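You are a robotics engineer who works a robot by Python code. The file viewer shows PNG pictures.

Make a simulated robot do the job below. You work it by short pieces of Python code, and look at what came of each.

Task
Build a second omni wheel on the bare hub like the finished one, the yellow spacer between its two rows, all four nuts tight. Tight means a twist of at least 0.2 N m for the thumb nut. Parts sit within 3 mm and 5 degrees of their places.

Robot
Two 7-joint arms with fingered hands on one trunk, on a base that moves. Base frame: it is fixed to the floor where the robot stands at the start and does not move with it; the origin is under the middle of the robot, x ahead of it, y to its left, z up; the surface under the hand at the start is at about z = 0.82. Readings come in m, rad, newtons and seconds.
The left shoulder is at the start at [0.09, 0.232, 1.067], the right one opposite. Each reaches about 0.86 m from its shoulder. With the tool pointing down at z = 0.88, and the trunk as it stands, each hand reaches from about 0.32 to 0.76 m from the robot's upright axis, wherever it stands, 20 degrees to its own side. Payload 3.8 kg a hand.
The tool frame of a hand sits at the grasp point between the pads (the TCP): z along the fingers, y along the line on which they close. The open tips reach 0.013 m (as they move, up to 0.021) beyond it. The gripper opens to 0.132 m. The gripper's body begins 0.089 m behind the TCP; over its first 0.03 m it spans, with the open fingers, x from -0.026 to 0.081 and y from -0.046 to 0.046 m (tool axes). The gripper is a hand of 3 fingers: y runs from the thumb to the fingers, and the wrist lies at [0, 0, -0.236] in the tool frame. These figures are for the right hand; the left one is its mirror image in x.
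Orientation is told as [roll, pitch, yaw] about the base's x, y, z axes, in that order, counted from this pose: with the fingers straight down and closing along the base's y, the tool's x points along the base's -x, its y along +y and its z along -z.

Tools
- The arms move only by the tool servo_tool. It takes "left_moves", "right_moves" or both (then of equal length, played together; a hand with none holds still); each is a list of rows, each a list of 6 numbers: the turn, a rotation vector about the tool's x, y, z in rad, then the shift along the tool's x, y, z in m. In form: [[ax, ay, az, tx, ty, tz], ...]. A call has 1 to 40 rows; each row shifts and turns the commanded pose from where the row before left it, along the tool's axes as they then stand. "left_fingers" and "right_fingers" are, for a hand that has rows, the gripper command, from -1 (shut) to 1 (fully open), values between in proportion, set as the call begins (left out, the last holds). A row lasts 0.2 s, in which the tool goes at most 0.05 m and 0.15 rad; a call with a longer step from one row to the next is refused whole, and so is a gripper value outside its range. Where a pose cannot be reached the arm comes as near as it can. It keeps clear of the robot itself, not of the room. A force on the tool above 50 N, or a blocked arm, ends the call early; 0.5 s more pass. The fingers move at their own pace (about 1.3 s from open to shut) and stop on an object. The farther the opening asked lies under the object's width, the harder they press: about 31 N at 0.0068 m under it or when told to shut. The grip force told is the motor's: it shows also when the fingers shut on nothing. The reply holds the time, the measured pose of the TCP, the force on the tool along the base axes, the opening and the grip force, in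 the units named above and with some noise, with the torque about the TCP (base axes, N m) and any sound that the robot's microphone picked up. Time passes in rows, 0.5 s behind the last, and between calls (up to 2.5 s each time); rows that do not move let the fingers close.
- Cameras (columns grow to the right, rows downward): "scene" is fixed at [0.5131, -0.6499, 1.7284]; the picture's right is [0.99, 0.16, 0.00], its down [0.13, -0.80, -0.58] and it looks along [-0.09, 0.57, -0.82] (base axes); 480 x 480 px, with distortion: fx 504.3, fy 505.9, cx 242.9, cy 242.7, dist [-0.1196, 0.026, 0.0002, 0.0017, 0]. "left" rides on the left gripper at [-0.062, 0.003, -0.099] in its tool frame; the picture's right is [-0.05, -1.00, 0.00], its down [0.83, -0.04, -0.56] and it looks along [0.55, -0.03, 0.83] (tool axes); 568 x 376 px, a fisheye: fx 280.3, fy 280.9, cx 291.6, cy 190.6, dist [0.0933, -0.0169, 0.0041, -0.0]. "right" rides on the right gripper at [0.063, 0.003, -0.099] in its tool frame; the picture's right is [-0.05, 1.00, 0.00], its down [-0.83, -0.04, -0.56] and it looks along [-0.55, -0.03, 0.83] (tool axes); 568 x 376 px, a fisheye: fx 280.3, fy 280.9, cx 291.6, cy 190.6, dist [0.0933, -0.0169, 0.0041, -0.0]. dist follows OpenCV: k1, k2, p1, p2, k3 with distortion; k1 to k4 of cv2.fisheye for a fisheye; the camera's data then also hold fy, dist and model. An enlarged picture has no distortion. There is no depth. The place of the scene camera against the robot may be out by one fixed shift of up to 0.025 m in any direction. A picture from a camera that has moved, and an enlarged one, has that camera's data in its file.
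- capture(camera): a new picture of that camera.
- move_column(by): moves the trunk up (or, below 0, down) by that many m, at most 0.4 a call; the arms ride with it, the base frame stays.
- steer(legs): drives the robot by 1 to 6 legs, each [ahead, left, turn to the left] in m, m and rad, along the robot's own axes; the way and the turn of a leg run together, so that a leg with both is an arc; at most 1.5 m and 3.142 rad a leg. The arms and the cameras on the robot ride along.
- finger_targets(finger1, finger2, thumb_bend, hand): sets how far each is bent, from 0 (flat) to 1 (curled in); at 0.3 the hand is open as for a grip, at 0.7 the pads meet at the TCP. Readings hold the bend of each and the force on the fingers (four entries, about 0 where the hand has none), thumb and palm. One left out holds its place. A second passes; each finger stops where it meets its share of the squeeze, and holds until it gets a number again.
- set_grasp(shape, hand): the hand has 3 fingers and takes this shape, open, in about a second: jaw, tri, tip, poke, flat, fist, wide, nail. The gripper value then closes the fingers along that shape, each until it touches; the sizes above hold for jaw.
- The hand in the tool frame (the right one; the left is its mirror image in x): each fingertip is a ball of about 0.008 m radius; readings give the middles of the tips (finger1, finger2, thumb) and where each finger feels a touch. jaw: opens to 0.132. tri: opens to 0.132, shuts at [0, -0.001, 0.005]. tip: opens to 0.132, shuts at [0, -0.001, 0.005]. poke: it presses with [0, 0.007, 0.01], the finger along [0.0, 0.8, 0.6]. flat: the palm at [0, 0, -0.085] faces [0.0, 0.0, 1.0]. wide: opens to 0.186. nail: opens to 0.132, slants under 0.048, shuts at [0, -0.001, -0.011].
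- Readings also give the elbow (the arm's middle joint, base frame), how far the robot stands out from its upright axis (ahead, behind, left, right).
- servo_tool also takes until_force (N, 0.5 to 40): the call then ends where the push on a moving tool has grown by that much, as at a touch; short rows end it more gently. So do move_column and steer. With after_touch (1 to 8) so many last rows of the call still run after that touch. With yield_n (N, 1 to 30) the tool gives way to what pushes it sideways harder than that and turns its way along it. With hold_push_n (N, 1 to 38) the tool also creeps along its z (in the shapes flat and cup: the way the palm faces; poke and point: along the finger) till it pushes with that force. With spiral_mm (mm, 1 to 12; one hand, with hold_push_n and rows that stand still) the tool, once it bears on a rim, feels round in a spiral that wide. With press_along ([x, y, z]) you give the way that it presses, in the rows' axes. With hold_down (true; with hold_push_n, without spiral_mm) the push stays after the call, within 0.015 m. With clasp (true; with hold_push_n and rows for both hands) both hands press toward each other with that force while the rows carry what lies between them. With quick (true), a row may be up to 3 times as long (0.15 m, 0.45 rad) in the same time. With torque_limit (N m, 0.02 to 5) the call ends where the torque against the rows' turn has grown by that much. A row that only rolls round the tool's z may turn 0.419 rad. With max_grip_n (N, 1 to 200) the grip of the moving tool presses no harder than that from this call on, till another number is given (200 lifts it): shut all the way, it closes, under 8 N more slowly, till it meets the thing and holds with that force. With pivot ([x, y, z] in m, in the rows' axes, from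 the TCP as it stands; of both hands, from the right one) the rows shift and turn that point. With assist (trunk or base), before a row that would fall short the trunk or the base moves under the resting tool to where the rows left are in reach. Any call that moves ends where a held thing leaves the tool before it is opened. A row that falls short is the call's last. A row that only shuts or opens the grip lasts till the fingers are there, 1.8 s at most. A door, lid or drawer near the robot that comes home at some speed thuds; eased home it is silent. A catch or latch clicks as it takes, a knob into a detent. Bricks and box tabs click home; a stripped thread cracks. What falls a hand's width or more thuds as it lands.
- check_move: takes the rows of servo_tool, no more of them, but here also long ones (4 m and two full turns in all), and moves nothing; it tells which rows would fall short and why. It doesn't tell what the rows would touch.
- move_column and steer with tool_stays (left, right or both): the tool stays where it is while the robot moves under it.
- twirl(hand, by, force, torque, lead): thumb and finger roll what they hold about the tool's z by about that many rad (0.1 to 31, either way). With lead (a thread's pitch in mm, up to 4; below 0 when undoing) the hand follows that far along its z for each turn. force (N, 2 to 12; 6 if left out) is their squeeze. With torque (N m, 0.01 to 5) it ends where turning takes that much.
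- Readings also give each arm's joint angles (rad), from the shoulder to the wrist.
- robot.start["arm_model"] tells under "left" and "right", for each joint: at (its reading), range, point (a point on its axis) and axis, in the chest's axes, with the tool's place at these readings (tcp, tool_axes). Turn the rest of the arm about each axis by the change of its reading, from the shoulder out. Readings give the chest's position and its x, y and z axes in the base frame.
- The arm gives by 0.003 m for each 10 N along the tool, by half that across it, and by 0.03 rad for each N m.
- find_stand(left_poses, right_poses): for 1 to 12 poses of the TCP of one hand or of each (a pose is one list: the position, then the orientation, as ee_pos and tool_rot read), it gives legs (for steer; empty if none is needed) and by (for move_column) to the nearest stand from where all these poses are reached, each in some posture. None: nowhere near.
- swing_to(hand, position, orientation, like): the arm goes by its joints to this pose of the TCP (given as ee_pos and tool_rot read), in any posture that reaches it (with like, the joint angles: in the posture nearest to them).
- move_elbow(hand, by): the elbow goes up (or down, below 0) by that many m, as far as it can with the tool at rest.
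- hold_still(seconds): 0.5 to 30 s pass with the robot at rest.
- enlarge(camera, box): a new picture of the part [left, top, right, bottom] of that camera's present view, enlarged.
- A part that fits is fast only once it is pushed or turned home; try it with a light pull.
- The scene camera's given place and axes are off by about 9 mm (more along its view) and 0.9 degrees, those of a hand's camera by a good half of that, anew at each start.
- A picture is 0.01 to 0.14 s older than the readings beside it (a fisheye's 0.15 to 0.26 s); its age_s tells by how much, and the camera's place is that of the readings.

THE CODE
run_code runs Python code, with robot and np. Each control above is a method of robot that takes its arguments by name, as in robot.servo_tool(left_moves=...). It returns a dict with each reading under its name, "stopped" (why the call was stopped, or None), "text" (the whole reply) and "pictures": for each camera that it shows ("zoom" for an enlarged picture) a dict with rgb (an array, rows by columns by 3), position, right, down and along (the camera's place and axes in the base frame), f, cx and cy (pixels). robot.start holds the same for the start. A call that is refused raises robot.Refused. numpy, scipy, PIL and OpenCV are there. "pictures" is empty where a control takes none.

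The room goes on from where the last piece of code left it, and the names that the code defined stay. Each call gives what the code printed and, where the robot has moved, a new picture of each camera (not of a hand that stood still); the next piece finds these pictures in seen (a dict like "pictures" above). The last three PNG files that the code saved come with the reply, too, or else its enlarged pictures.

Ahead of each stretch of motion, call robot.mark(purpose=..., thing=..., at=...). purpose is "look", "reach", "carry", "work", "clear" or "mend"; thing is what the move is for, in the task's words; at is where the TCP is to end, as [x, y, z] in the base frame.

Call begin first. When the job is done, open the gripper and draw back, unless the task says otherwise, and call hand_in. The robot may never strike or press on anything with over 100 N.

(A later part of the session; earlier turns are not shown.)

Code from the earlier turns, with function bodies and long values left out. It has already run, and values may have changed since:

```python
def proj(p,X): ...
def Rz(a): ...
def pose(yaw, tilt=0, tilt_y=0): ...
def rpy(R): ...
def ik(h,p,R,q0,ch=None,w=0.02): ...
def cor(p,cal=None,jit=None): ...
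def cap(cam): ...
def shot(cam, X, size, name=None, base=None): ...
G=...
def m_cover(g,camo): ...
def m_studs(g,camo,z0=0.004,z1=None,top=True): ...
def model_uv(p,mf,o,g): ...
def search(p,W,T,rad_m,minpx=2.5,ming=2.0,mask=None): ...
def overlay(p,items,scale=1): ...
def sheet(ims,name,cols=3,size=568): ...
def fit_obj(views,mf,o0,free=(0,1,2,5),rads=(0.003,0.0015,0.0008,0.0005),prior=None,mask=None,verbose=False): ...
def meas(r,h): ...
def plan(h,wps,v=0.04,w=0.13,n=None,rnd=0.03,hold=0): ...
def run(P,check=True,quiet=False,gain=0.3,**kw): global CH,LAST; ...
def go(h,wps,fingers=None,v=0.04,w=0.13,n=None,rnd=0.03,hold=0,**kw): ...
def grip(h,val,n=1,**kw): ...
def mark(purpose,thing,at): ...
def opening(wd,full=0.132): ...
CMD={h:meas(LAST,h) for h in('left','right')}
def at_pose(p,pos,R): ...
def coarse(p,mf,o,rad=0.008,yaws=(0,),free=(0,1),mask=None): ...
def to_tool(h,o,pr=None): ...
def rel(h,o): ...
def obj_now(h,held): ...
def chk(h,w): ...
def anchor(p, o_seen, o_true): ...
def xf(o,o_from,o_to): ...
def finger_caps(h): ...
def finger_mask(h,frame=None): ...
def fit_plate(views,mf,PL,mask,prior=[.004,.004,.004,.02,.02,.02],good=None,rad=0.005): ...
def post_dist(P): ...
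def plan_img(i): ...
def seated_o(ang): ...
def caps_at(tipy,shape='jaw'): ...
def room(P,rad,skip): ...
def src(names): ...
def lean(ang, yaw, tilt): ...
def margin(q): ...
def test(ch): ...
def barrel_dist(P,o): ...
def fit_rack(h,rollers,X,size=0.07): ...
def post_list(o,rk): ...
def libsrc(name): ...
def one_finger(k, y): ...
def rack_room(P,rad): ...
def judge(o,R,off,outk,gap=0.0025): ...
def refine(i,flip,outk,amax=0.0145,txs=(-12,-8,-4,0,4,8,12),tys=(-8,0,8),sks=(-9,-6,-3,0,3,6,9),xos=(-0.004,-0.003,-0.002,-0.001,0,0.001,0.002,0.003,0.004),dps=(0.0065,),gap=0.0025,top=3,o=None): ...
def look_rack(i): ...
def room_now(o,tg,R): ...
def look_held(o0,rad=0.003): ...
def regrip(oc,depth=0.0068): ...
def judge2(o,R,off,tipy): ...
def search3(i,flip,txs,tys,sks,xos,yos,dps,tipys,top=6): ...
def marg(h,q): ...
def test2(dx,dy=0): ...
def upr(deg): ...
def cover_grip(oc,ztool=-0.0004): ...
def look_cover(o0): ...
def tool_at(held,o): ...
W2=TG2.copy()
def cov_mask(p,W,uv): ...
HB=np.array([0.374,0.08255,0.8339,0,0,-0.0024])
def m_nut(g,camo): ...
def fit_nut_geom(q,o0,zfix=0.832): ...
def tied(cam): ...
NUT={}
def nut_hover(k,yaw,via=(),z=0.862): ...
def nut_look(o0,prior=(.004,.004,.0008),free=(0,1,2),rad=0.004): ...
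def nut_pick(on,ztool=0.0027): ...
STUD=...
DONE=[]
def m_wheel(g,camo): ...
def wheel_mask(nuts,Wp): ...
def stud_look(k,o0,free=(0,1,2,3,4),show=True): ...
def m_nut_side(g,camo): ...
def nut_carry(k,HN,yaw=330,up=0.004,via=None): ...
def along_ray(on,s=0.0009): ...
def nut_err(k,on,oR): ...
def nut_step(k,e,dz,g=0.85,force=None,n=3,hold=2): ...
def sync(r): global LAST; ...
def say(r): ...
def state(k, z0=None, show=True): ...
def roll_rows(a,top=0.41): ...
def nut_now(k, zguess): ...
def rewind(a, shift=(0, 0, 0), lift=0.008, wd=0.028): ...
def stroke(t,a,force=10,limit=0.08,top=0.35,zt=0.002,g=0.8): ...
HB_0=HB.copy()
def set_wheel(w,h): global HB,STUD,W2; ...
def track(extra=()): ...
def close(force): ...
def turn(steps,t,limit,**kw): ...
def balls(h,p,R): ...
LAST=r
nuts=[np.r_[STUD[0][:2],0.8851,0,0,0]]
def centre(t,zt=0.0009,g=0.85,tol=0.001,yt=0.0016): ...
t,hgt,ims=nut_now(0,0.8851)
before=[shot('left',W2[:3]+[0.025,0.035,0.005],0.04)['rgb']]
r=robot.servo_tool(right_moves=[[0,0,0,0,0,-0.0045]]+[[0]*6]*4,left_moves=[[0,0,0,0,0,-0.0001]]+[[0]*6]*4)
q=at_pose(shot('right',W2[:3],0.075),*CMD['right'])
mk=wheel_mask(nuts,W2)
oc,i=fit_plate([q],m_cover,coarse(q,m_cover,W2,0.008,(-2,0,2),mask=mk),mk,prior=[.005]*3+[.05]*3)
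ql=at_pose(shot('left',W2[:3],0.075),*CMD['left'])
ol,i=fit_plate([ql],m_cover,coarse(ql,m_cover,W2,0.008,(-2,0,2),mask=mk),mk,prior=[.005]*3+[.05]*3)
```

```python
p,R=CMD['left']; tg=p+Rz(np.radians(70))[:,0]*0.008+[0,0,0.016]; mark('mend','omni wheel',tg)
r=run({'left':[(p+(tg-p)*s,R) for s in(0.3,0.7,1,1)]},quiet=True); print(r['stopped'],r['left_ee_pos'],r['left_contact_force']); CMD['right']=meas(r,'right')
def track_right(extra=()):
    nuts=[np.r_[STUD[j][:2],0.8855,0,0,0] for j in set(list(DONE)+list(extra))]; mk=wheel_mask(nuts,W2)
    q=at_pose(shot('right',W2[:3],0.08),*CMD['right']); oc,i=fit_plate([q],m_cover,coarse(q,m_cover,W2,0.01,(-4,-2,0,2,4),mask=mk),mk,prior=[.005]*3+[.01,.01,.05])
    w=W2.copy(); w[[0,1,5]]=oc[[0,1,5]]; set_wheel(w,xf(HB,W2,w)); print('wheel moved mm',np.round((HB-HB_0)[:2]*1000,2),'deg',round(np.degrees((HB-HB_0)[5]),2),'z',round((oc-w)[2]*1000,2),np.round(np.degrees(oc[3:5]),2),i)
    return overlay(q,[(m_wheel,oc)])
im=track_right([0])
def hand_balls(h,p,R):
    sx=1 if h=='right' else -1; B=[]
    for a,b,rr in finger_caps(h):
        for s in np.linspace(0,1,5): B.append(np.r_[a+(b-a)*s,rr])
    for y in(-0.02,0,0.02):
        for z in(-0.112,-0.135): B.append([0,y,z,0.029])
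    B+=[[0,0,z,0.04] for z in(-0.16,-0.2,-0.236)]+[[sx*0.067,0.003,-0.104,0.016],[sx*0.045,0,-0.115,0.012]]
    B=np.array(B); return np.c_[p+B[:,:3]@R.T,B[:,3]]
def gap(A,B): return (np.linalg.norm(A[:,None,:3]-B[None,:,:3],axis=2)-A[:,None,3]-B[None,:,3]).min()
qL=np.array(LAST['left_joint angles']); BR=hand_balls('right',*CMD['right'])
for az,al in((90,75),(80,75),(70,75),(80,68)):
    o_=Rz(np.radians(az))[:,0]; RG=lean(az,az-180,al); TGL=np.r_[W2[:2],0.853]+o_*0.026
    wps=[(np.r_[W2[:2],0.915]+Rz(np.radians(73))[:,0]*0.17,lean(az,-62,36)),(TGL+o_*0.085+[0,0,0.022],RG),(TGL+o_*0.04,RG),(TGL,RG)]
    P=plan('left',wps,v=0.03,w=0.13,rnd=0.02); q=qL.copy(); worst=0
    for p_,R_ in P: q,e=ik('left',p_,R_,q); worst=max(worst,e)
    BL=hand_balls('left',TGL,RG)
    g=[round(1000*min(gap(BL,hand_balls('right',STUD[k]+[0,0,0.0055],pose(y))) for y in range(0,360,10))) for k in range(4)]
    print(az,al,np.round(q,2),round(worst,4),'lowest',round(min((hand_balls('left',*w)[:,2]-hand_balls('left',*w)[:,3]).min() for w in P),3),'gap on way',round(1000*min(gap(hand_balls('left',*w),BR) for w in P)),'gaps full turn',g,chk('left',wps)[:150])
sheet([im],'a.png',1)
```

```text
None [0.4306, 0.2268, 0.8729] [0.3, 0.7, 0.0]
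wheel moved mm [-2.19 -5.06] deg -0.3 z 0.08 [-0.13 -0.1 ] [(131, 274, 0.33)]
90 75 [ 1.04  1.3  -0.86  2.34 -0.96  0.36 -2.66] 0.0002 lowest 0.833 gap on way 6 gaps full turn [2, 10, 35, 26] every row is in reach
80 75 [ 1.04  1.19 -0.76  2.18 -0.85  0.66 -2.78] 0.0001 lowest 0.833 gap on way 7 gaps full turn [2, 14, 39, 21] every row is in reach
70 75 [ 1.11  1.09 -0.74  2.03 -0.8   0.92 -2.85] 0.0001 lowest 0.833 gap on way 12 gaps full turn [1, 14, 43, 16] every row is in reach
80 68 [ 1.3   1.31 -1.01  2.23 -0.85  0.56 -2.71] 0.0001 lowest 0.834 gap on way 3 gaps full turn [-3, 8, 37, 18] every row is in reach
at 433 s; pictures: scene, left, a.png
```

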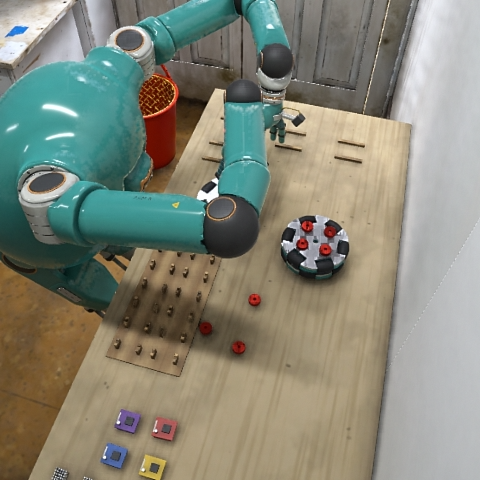

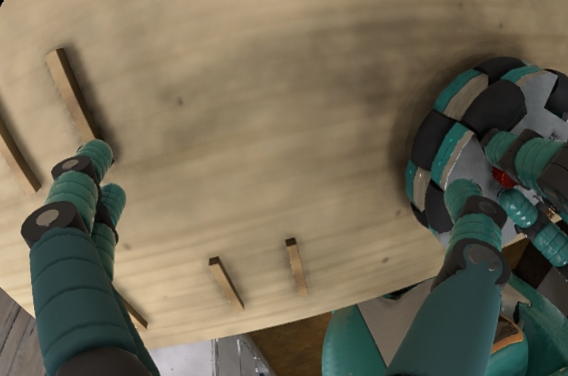

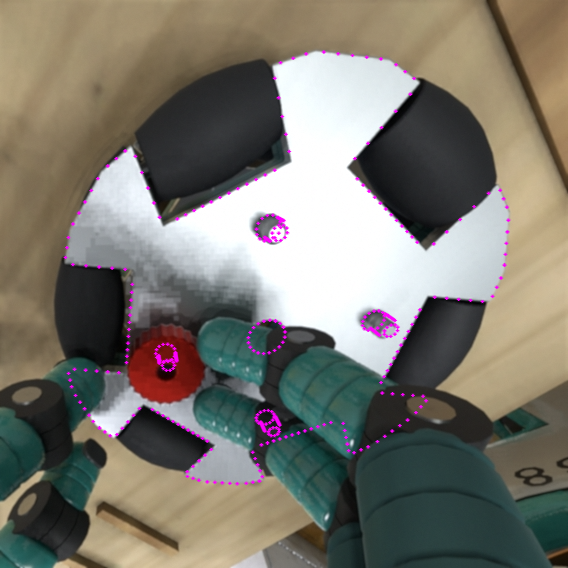

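```python
az,al=80,76; o_=Rz(np.radians(az))[:,0]; RG=lean(az,az-180,al); TGL=np.r_[W2[:2],0.8535]+o_*0.027
wps=[(np.r_[W2[:2],0.915]+Rz(np.radians(73))[:,0]*0.17,lean(az,-62,36)),(TGL+o_*0.085+[0,0,0.022],RG),(TGL+o_*0.05+[0,0,0.003],RG),(TGL+o_*0.03,RG)]
mark('reach','omni wheel',TGL)
r=go('left',wps,v=0.025,w=0.12,rnd=0.02,hold=2); CMD['right']=meas(r,'right'); say(r)
def left_wheel(Wg,extra=(0,)):
    nuts=[np.r_[STUD[j][:2],0.8855,0,0,0] for j in set(list(DONE)+list(extra))]; mk=wheel_mask(nuts,W2)
    q=at_pose(shot('left',Wg[:3],0.078),*CMD['left']); ol,i=fit_plate([q],m_cover,coarse(q,m_cover,Wg,0.006,mask=mk),mk,prior=[.005]*3+[.02]*3)
    print('left sees wheel at',np.round((ol-W2)[:3]*1000,2),np.round(np.degrees((ol-W2)[3:]),2),i); return ol,overlay(q,[(m_wheel,ol)])
ol,im=left_wheel(W2); sheet([im,cap('right')['rgb']],'a.png',2)
```

```text
left t=437.7 stop=None pos=[0.3816 0.1348 0.8498] rot=[ -0.5 -75.  -99.6] F=[-0.7, 0.7, 0.3] T=[0.02, 0.0, -0.03] w=0.1554 grip=0.0
   q=[0.887, 1.18, -0.579, 2.143, -0.848, 0.803, -2.808] tips=[[-0.0116, 0.0839, -0.0009], [0.0113, 0.0839, -0.001], [-0.0005, -0.0853, -0.0013]] ff=[0.0, 0.0, 0.0, 0.0, 0.0, 0.1]
   left joints allow a turn about the tool's z of: [0.524, -6.283]
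   rows 22 err mm [-0.2  0.6 -3.7] deg [ 1.   -0.06 -0.02]
None t 437.7 [0.3991, 0.1066, 0.8906] [ -0.2  -0.4 127.3] F [0.2, 0.2, 0.9] T [0.01, -0.02, -0.01] q7 1.084 [0.2, 0.0, 0.1, 0.0, 0.1, 0.1] [[0.0121, 0.0217, 0.006], [-0.0119, 0.0212, 0.0054], [-0.0003, -0.0229, 0.0049]]
left sees wheel at [-0.11  1.09  3.27] [-0.05  0.82  0.05] [(126, 274, 0.28)]
at 438 s; pictures: scene, left, a.png
```

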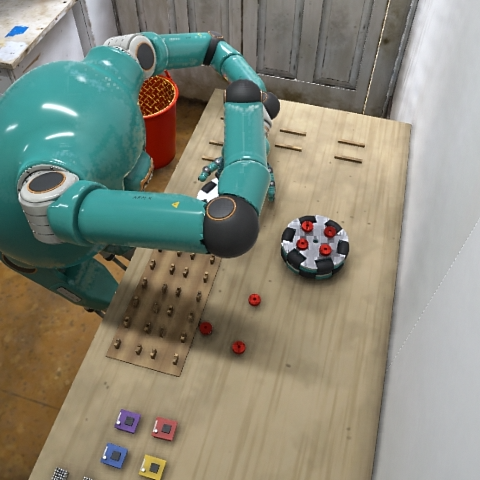

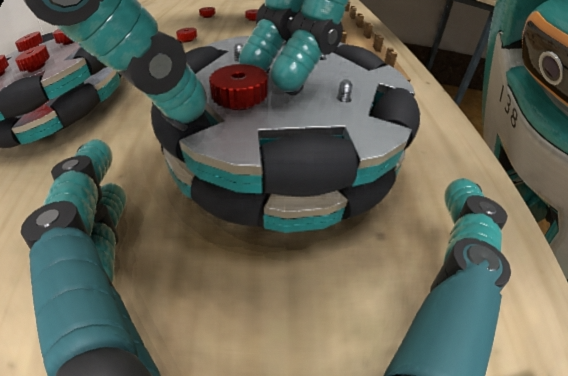

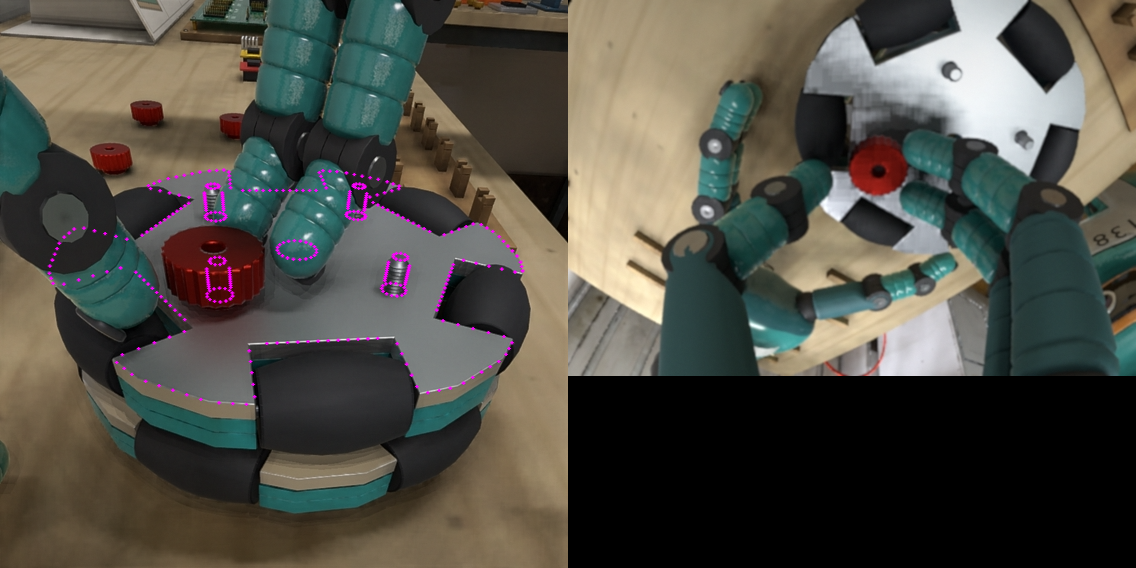

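```python
tg=TGL+(ol-W2)[:3]*[1,1,0.85]; Rg=CMD['left'][1]; mark('reach','omni wheel',tg)
r=go('left',[(tg,Rg)],v=0.008,quiet=True); print(r['stopped'],r['left_ee_pos'],r['left_contact_force'])
mark('work','omni wheel',tg)
r=grip('left',opening(0.118,0.186),n=4,max_grip_n=14,quiet=True); print(r['left_width'],r['left_finger forces'],r['left_contact_force'],r['left_mean force'],r['left_fingertips'],r.get('left_touch')); CMD['right']=meas(r,'right'); say(r)
ol,im=left_wheel(ol); im2=track_right([0]); sheet([im,im2],'a.png',2)
```

```text
None [0.3774, 0.1037, 0.8523] [0.3, 0.2, -0.4]
0.1119 [0.2, 0.0, 0.0, 0.0, 1.4, 0.1] [1.4, 2.3, 5.5] [1.95, 5.14, 4.12] [[-0.0121, 0.0636, 0.0063], [0.0117, 0.0614, 0.0057], [0.0003, -0.0669, 0.0052]] [None, None, [-0.0031, -0.0637, 0.0062]]
None t 441.6 [0.3981, 0.1067, 0.8949] [  0.3  -0.2 127.2] F [-2.7, -2.1, 5.9] T [-0.12, 0.13, -0.02] q7 1.082 [5.2, 0.0, 0.0, 0.0, 0.0, 0.0] [[0.0123, 0.0273, 0.0057], [-0.0124, 0.0211, 0.0054], [-0.0003, -0.0229, 0.0049]]
left sees wheel at [-0.09 -4.26  4.94] [ 1.09 -0.06 -1.06] [(55, 274, 0.7)]
wheel moved mm [ -7.45 -17.64] deg -7.93 z 0.46 [0.23 0.03] [(66, 274, 0.57)]
at 445 s; pictures: scene, right, left, a.png
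```

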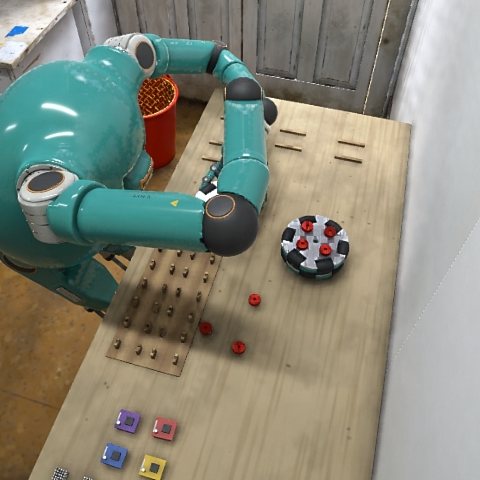

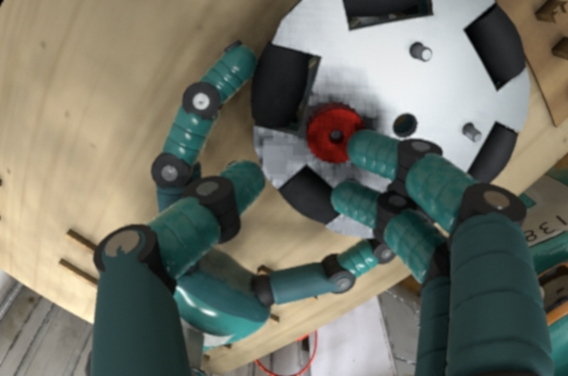

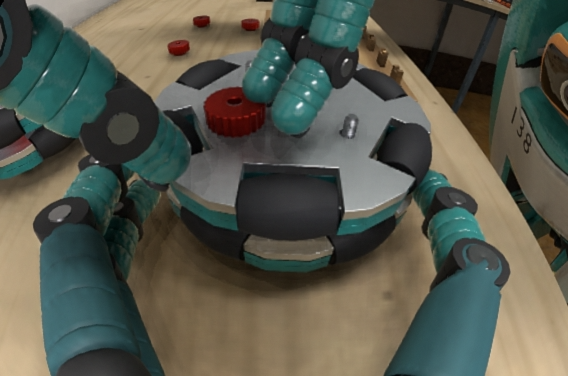

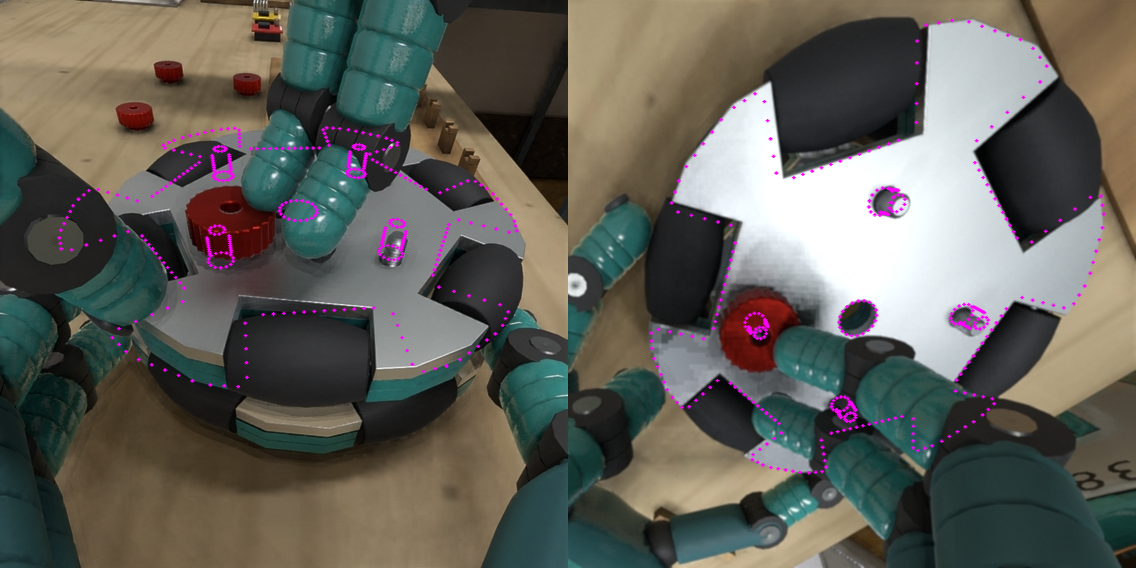

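```python
CMD['right']=meas(LAST,'right'); pR,RR=CMD['right']; pL,RL_=CMD['left']; o_=Rz(np.radians(82))[:,0]
parkL=np.r_[W2[:2],0.893]+o_*0.112
RPK=lean(82,82-180,72)
Rg=pose(200); hv=np.r_[NUT[2][:2]-(Rg@[0,0.002,0])[:2],0.862]
PR=plan('right',[(pR+[0,0,0.03],RR),(np.array([0.43,-0.02,0.92]),pose(165)),(hv+[0,0,0.018],Rg),(hv,Rg)],v=0.03,w=0.14,rnd=0.015,hold=2)
PL=[(pL,RL_)]*2+plan('left',[(pL+o_*0.035+[0,0,0.004],RL_),(parkL,RPK)],v=0.012,rnd=0.015); PL+=[PL[-1]]*(len(PR)-len(PL))
print(len(PR),len(PL))
mark('mend','thumb nut',hv)
r=run({'right':PR,'left':PL},right_fingers=opening(0.031))
on,im=nut_look(NUT[2])
nuts=[np.r_[STUD[0][:2],0.8852,0,0,0]]; mk=wheel_mask(nuts,W2)
s=cor(shot('scene',W2[:3],0.09)); ql=at_pose(shot('left',W2[:3],0.085),*CMD['left'])
ol,i=fit_plate([ql],m_cover,coarse(ql,m_cover,W2,0.01,(-8,-6,-4,-2,0,2,4),mask=mk),mk,prior=[.005]*3+[.02,.02,.05]); print(np.round((ol-W2)[:3]*1000,2),np.round(np.degrees((ol-W2)[3:]),2),i)
sheet([im,overlay(ql,[(m_wheel,ol)]),s['rgb']],'a.png',3)
```

```text
15 15
right t=445.5 stop=stopped in row 2 (left hand): the held thing left the tool; the commanded pose is now the measured one pos=[0.3981 0.106  0.8981] rot=[  0.6  -0.3 127.2] F=[-0.4, -1.5, 4.0] T=[-0.06, 0.0, 0.02] w=0.0320 grip=0.1
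   q=[2.213, 0.735, -1.292, 1.974, -1.332, 1.569, 1.08] tips=[[0.0123, 0.0239, 0.0046], [-0.012, 0.023, 0.0044], [0.0005, -0.025, 0.004]] ff=[1.2, 0.0, 0.0, 0.0, 0.0, 0.0]
   left joints allow a turn about the tool's z of: [0.524, -6.283] | right joints allow a turn about the tool's z of: [1.92, -4.014] | stopped in row 2 (left hand): the held thing left the tool; the commanded pose is now the measured one
   rows 15 err mm [-62.1 245.   36.1] deg [ -0.5    0.47 -72.8 ]
left t=445.5 stop=stopped in row 2 (left hand): the held thing left the tool; the commanded pose is now the measured one pos=[0.3758 0.1056 0.856 ] rot=[ -2.8 -75.2 -97.7] F=[-0.5, 0.8, 0.0] T=[0.07, 0.06, 0.04] w=0.1176 grip=0.0
   q=[0.93, 1.098, -0.602, 2.162, -0.97, 0.784, -2.674] tips=[[-0.012, 0.0684, 0.0041], [0.0117, 0.0666, 0.0054], [0.0001, -0.0685, 0.0041]] ff=[0.0, 0.0, 0.1, 0.0, 0.1, 0.0]
   left joints allow a turn about the tool's z of: [0.524, -6.283] | right joints allow a turn about the tool's z of: [1.92, -4.014] | stopped in row 2 (left hand): the held thing left the tool; the commanded pose is now the measured one
   rows 15 err mm [ -6.5 -70.8 -37. ] deg [-3.03  1.22 -2.38]
nut [ 464.4  -139.17  832.9 ] [0. 0.] [(0, 92, None)] in tool [235.7   94.76  64.97]
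[-1.24  0.19  0.45] [ 0.09  0.22 -1.89] [(147, 274, 0.24)]
at 446 s; pictures: scene, right, a.png
```

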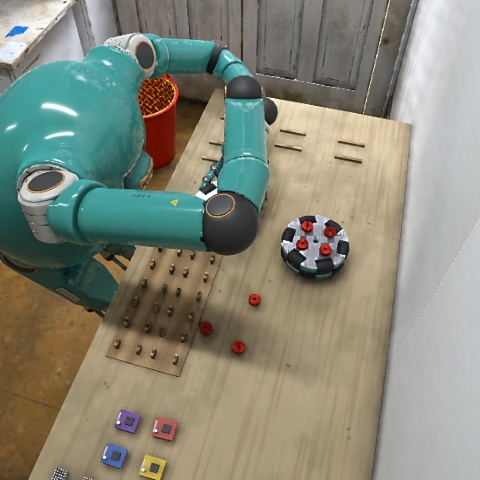

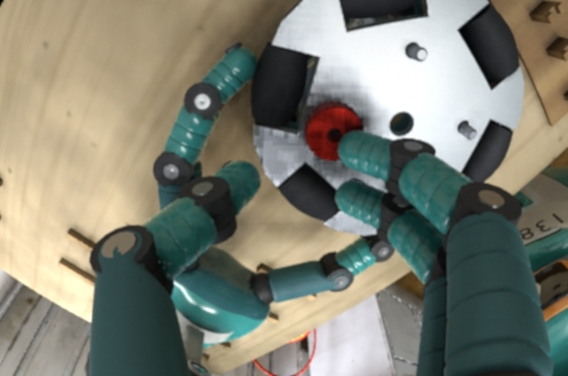

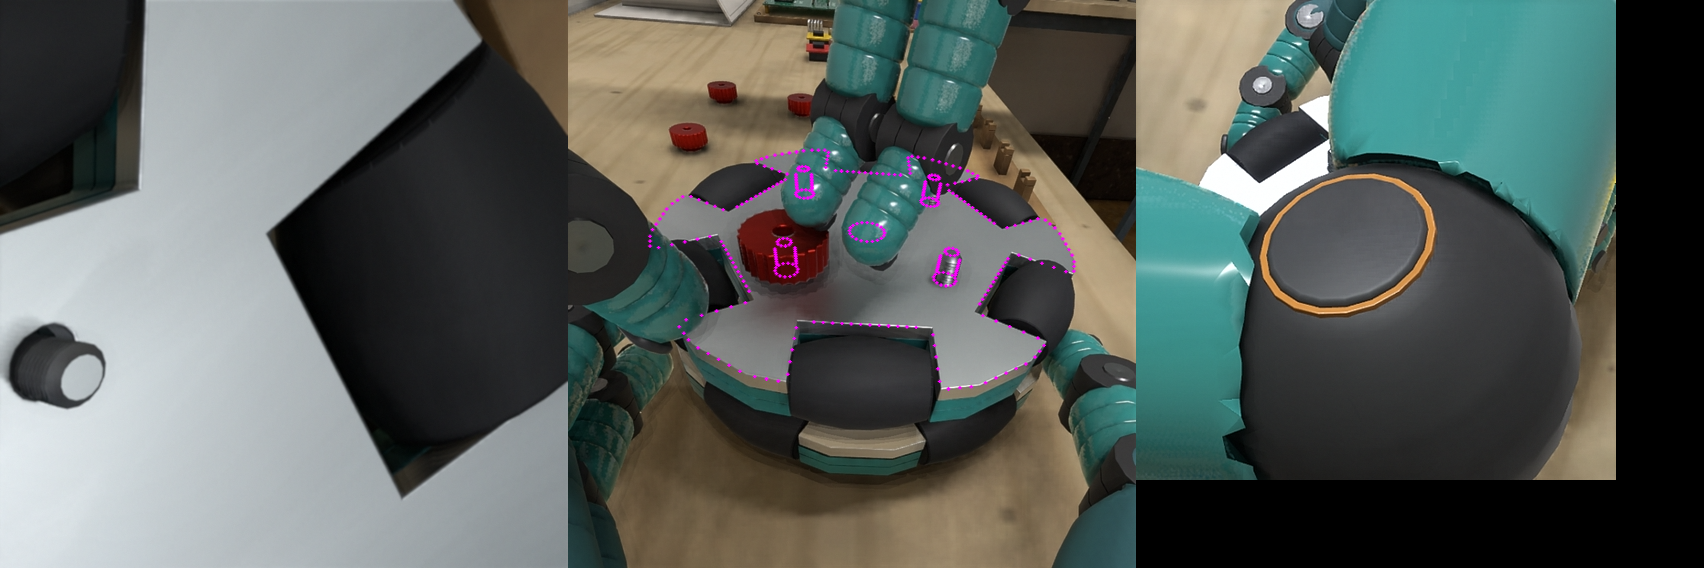

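```python
w=W2.copy(); w[[0,1,5]]=ol[[0,1,5]]; set_wheel(w,xf(HB,W2,w))
for h in('left','right'): CMD[h]=meas(LAST,h)
pR,RR=CMD['right']; pL,RL_=CMD['left']; o_=Rz(np.radians(82))[:,0]; parkL=np.r_[W2[:2],0.893]+o_*0.112
PR=plan('right',[(pR+[0,0,0.03],RR),(np.array([0.43,-0.02,0.92]),pose(165)),(hv+[0,0,0.018],Rg),(hv,Rg)],v=0.03,w=0.14,rnd=0.015,hold=2)
PL=[(pL,RL_)]*2+plan('left',[(pL+o_*0.035+[0,0,0.004],RL_),(parkL,RPK)],v=0.012,rnd=0.015); PL+=[PL[-1]]*(len(PR)-len(PL))
mark('reach','thumb nut',hv)
r=run({'right':PR,'left':PL},right_fingers=opening(0.031),left_fingers=opening(0.128,0.186))
on,im=nut_look(NUT[2])
mk=wheel_mask([np.r_[STUD[0][:2],0.8852,0,0,0]],W2)
s=cor(shot('scene',W2[:3],0.09)); ql=at_pose(shot('left',W2[:3],0.085),*CMD['left'])
ol,i=fit_plate([ql],m_cover,coarse(ql,m_cover,W2,0.008,(-2,0,2),mask=mk),mk,prior=[.005]*3+[.02,.02,.05]); print(np.round((ol-W2)[:3]*1000,2),np.round(np.degrees((ol-W2)[3:]),2),i)
sheet([im,overlay(ql,[(m_wheel,ol)]),s['rgb'],shot('left',STUD[0],0.02)['rgb']],'a.png',2)
```

```text
right t=450.5 stop=None pos=[ 0.4595 -0.1375  0.8572] rot=[  -0.4    0.1 -160.3] F=[0.0, -0.2, -0.8] T=[0.01, 0.04, -0.01] w=0.0315 grip=0.0
   q=[1.806, 1.424, -1.127, 2.117, -1.433, 1.569, -0.789] tips=[[0.0118, 0.0231, 0.0053], [-0.012, 0.023, 0.0044], [0.0005, -0.025, 0.004]] ff=[0.0, 0.0, 0.0, 0.0, 0.0, 0.0]
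   left joints allow a turn about the tool's z of: [0.524, -6.283] | right joints allow a turn about the tool's z of: [3.665, -2.094]
   rows 15 err mm [-0.7  1.5 -4.8] deg [ 0.4   0.08 -0.26]
left t=450.5 stop=None pos=[0.3811 0.1762 0.8905] rot=[  1.1 -72.1 -98.7] F=[1.1, -0.1, -0.4] T=[0.0, 0.0, 0.02] w=0.1257 grip=0.1
   q=[0.784, 1.314, -0.358, 2.208, -0.784, 0.86, -2.74] tips=[[-0.0123, 0.0724, 0.0056], [0.0128, 0.0716, 0.0052], [0.0003, -0.0723, 0.004]] ff=[0.0, 0.0, 0.0, 0.0, 0.0, 0.0]
   left joints allow a turn about the tool's z of: [0.524, -6.283] | right joints allow a turn about the tool's z of: [3.665, -2.094]
   rows 15 err mm [ 0.1 -0.4 -2.5] deg [-0.19 -0.33  0.37]
nut [ 459.68 -141.96  833.39] [0. 0.] [(37, 92, 1.43)] in tool [-1.37  4.43 23.78]
[-1.03  0.17  1.04] [ 0.23  0.11 -0.27] [(237, 274, 0.18)]
at 451 s; pictures: scene, right, left, a.png
```

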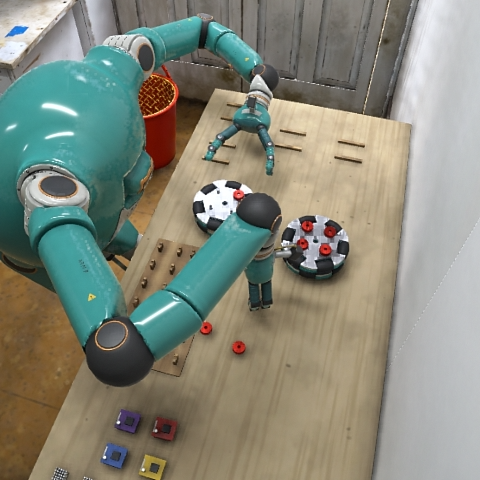

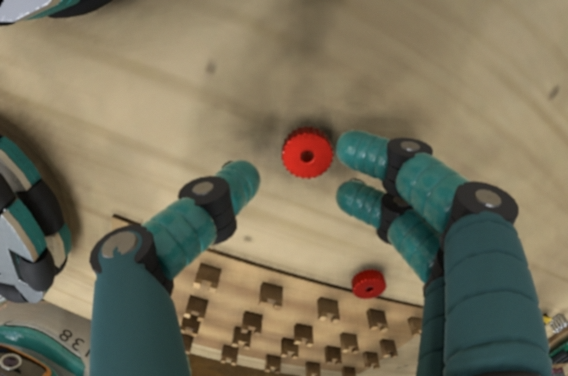

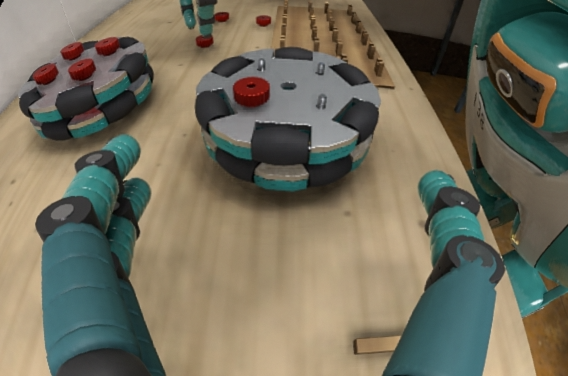

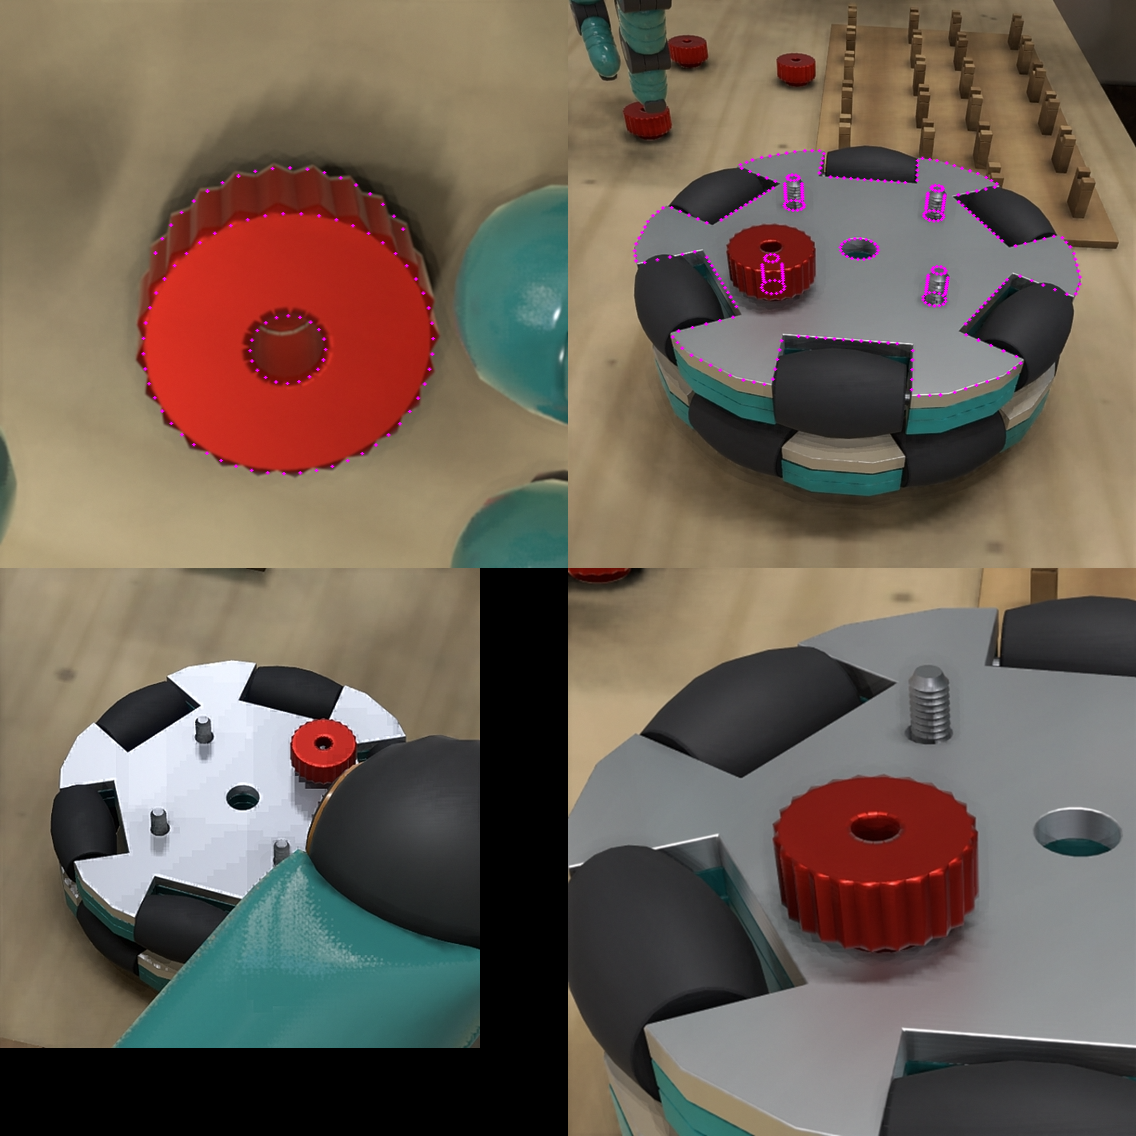

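```python
ws,i=fit_obj([s],m_cover,coarse(s,m_cover,W2,0.004,mask=mk),(0,1,5),rads=(0.001,0.0006,0.0004),mask=mk); print('scene',np.round((ws-W2)[:3]*1000,2),round(np.degrees((ws-W2)[5]),2),i)
set_wheel(ws,xf(HB,W2,ws)); LREF=(ol.copy(),ws.copy())
def lview(X,size): return anchor(at_pose(shot('left',X,size),*CMD_L),*LREF)
CMD_L=(CMD['left'][0].copy(),CMD['left'][1].copy())
def track(extra=(),z=0.886,yaws=(-4,-2,0,2)):
    nuts=[np.r_[STUD[j][:2],0.8852 if j in DONE else z,0,0,0] for j in set(list(DONE)+list(extra))]; mk=wheel_mask(nuts,W2); q=lview(W2[:3],0.078)
    w,i=fit_obj([q],m_cover,coarse(q,m_cover,W2,0.004,yaws,mask=mk),(0,1,5),rads=(0.002,0.001,0.0006,0.0004),mask=mk)
    h,i2=fit_obj([q],lambda g,c:m_studs(g,c,z0=0.040),xf(HB,W2,w),(0,1,5),rads=(0.001,0.0006,0.0004),mask=mk,prior=[.0003,.0003,.008])
    set_wheel(w,h); print('wheel moved in all, mm',np.round((HB-HB_0)[:2]*1000,1),'deg',round(np.degrees((HB-HB_0)[5]),2),'cover on hub',np.round((W2-HB)[:2]*1000,2),round(np.degrees((W2-HB)[5])-90,2),i,i2)
    return overlay(q,[(m_wheel,W2)])
def nut_height(k,z0=0.8855,span=(-0.002,-0.001,0,0.001,0.002)):
    qn=lview(np.r_[STUD[k][:2],z0-0.005],0.018); fm=finger_mask('right'); best=None
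    for dz in span:
        n,i3=fit_obj([qn],m_nut_side,np.r_[STUD[k][:2],z0+dz,0,0,0],(0,1,2),rads=(0.0008,0.0005),prior=[.0002,.00005,.002],mask=fm)
        W,T=model_uv(qn,m_nut_side,n,G); qq,nn,ok,sc=search(qn,W,T,0.0006,mask=fm); sco=((np.abs(((proj(qn,W)-qq)*nn).sum(1))*sc<0.0003)&ok).sum()
        if best is None or sco>best[0]: best=(sco,n)
    n=best[1]; print('nut',k,'top over cover',round((n[2]-W2[2])*1000,2),'off stud',np.round((n[:2]-STUD[k][:2])*1000,2),best[0]); return n,overlay(qn,[(m_nut_side,n)])
DONE[:]=[0]; im1=track(); n,im2=nut_height(0)
on,im=nut_pick(on,ztool=0.0022); HN=rel('right',on); sheet([im1,im2,im],'a.png',3)
```

```text
scene [0.68 0.72 0.  ] -0.02 [(185, 274, 0.17)]
wheel moved in all, mm [ -8.2 -15.9] deg -10.03 cover on hub [ 0.35 -0.24] -0.04 [(235, 274, 0.18)] [(85, 120, 0.26)]
nut 0 top over cover 13.12 off stud [-0.1  -0.01] 91
None [0.4583, -0.1404, 0.8364] [0.1, 0.2, 0.1]
width 0.0183 [3.9, 3.0, 0.0, 0.0, 6.7, 0.0] [0.5, -0.1, -0.4] [[0.0125, 0.0158, 0.005], [-0.0116, 0.0148, 0.0036], [-0.0002, -0.0178, 0.004]]
nut [ 459.85 -141.16  835.3 ] [0.49 1.09] [(26, 92, 1.4)] in tool [0.7  1.46 0.71]
at 453 s; pictures: scene, right, a.png
```

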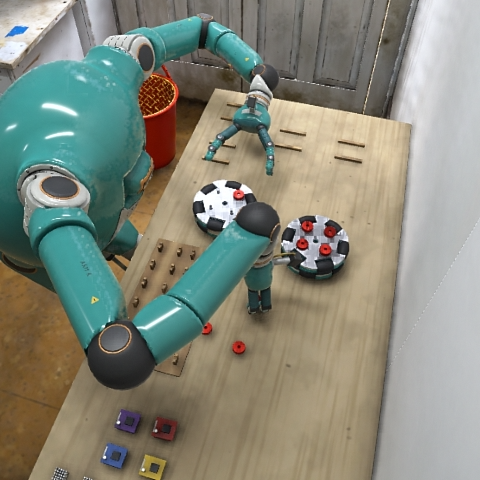

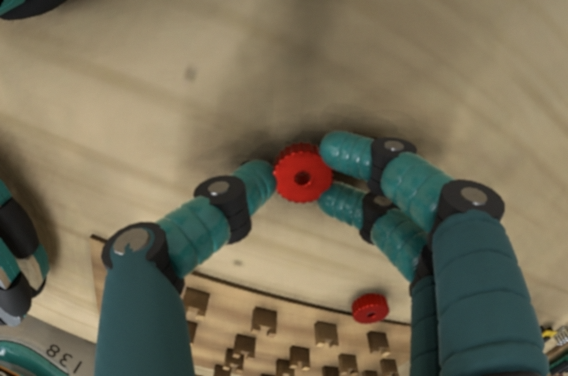

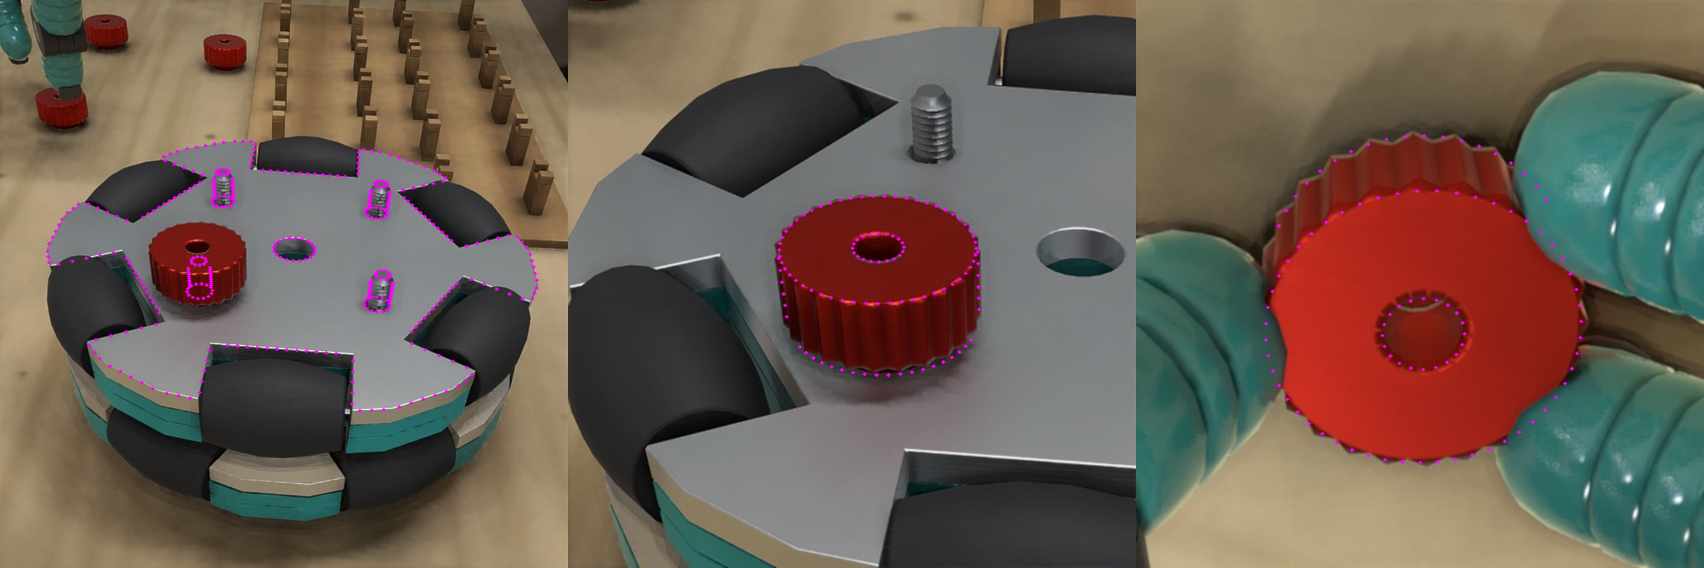

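```python
def on_ray(on,x=-0.0006):
    p,R=CMD['right']; cam=p+R@[0.063,0.003,-0.099]; d=on[:3]-cam; s=(x-0.063)/((R.T@d)[0]); o=on.copy(); o[:3]=cam+d*s; return o
def stud_look2(k,o0):
    on,im1=nut_look(o0,prior=(.001,.001,.001,.03,.03),free=(0,1,2,3,4),rad=0.002); on=on_ray(on)
    others=[np.r_[STUD[j][:2],0.8852,0,0,0] for j in DONE if j!=k]; mk=wheel_mask([on]+others,W2)
    q=at_pose(shot('right',W2[:3],0.075),*CMD['right']); oR,i=fit_plate([q],m_wheel,coarse(q,m_wheel,W2,0.004,mask=mk),mk,prior=[.003]*3+[.01]*3)
    nw=xf(on,oR,W2); e=nw[:3]-STUD[k]-[0,0,0.013]; print('wheel',np.round((oR-W2)[:3]*1000,2),np.round(np.degrees((oR-W2)[3:]),2),i,'| nut foot - stud tip',np.round(e*1000,2),'tilt',np.round(np.degrees(nw[3:5]),2),'in tool',np.round(to_tool('right',on)[:3]*1000,2))
    qn=lview(nw[:3]-[0,0,0.01],0.02); n2,i2=fit_obj([qn],m_nut_side,nw,(0,2),rads=(0.0012,0.0008,0.0006),prior=[.002,.002],mask=finger_mask('right'))
    print('   left camera',np.round((n2[:3]-STUD[k]-[0,0,0.013])*1000,2),i2)
    sheet([im1,overlay(q,[(m_wheel,oR,(255,255,0))]),overlay(qn,[(m_nut_side,nw),(m_wheel,W2,(255,255,0))])],'a.png',3)
    return on,e
def nut_carry2(k,HN,yaw=340,up=0.004):
    p,R=CMD['right']; y0=np.degrees(rpy(R)[2])%360; Rg=pose(yaw); tg=STUD[k]+[0,0,0.013+up]-Rg@HN[0]; mark('carry','thumb nut',tg)
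    mid=np.r_[p[:2]*0.55+tg[:2]*0.45,0.917]
    r=go('right',[(p+[0,0,0.035],R),(mid,pose(y0+0.55*(yaw-y0))),(tg+[0,0,0.02],Rg),(tg,Rg)],v=0.035,w=0.15,rnd=0.015,hold=2)
    return stud_look2(k,obj_now('right',HN))
on=on_ray(on); HN=rel('right',on); print(np.round(HN[0]*1000,2))
on,e=nut_carry2(2,HN,340)
```

```text
[-0.6   1.43  2.79]
right t=457.8 stop=None pos=[0.3356 0.045  0.9013] rot=[ -0.1  -0.2 -19.9] F=[-0.7, -0.9, -1.1] T=[-0.02, 0.0, 0.02] w=0.0183 grip=8.6
   q=[1.986, 0.824, -1.019, 2.306, -1.358, 1.747, -2.423] tips=[[0.0125, 0.0158, 0.005], [-0.0113, 0.0148, 0.0049], [-0.0002, -0.0174, 0.0032]] ff=[4.1, 2.7, 0.0, 0.0, 6.7, 0.1]
   right joints allow a turn about the tool's z of: [5.585, -0.524]
   rows 22 err mm [-1.2 -1.1  0.2] deg [-0.13 -0.2   0.12]
nut [336.27  47.37 899.77] [0.29 1.97] [(21, 92, 1.55)] in tool [0.75 1.46 1.37]
wheel [-0.23  0.18  0.27] [ 0.22  0.25 -0.01] [(160, 394, 0.39)] | nut foot - stud tip [-0.26 -0.6   2.84] tilt [-0.04  2.03] in tool [-0.6   1.43  3.54]
   left camera [ 4.17 -0.6   3.17] [(4, 104, 1.11)]
at 458 s; pictures: scene, right, a.png
```

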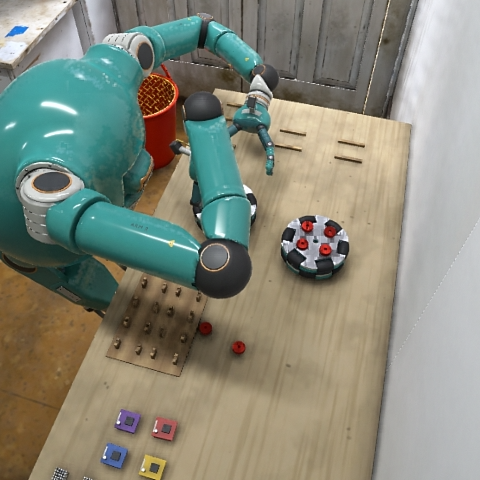

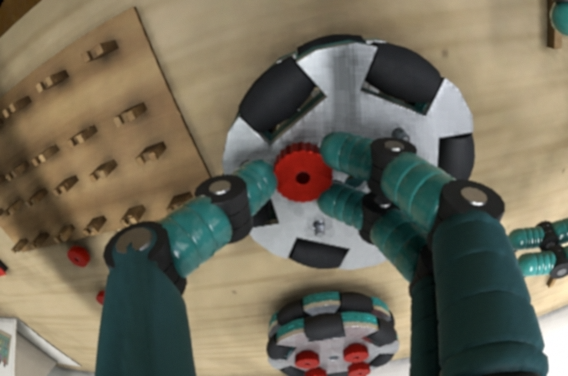

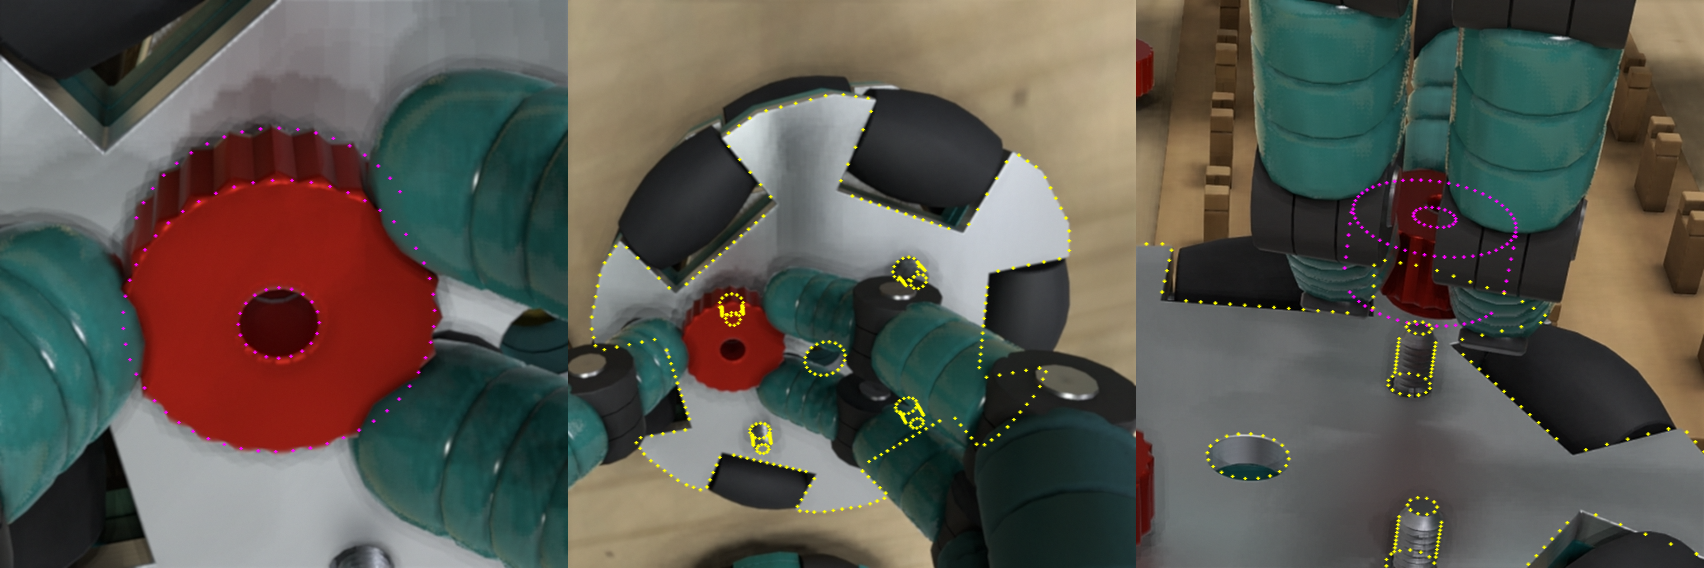

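```python
def on_ray(on,x=None):
    # keep the camera's own fit, drawn a quarter of the way toward the middle of the two fingers
    p,R=CMD['right']; cam=p+R@[0.063,0.003,-0.099]; d=on[:3]-cam; x0=(R.T@d)[0]+0.063; x=x0+0.25*(-0.0005-x0) if x is None else x
    o=on.copy(); o[:3]=cam+d*(x-0.063)/((R.T@d)[0]); return o
def nut_lower(k,e,HN,g=0.8,sink=0.0035):
    p,R=CMD['right']; dz=e[2]+sink; tg=p+np.r_[-g*e[:2],-dz]; mark('carry','thumb nut',tg)
    ps=[(tg+[0,0,dz*s],R) for s in(0.9,0.75,0.6,0.45,0.3,0.17,0.06,0,0,0)]
    r=run({'right':ps},gain=0,quiet=True,until_force=2.5); say(r); print(r['right_mean force'])
    return stud_look2(k,obj_now('right',HN))
on=on_ray(on,0.00035); HN=rel('right',on)
on,e=nut_lower(2,np.array([-0.00115,-0.0003,0.0043]),HN)
```

```text
None t 460.1 [0.3377, 0.0443, 0.893] [ -0.1  -0.3 -20. ] F [-0.1, -0.6, -0.2] T [-0.03, 0.01, 0.0] q7 -2.426 [2.3, 1.9, 0.1, 0.0, 4.5, 0.1] [[0.0122, 0.013, 0.0044], [-0.0121, 0.0126, 0.0039], [0.0004, -0.015, 0.0017]]
[0.69, -0.15, -0.05]
nut [337.79  48.08 892.03] [3.51 3.42] [(24, 92, 1.36)] in tool [0.34 2.1  1.31]
wheel [-0.35 -0.53  0.76] [ 0.21  0.31 -0.  ] [(162, 394, 0.4)] | nut foot - stud tip [ 0.36  1.24 -3.56] tilt [3.13 3.45] in tool [0.13 2.1  1.65]
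   left camera [ 0.45  1.24 -2.97] [(6, 104, 0.57)]
at 460 s; pictures: scene, right, a.png
```

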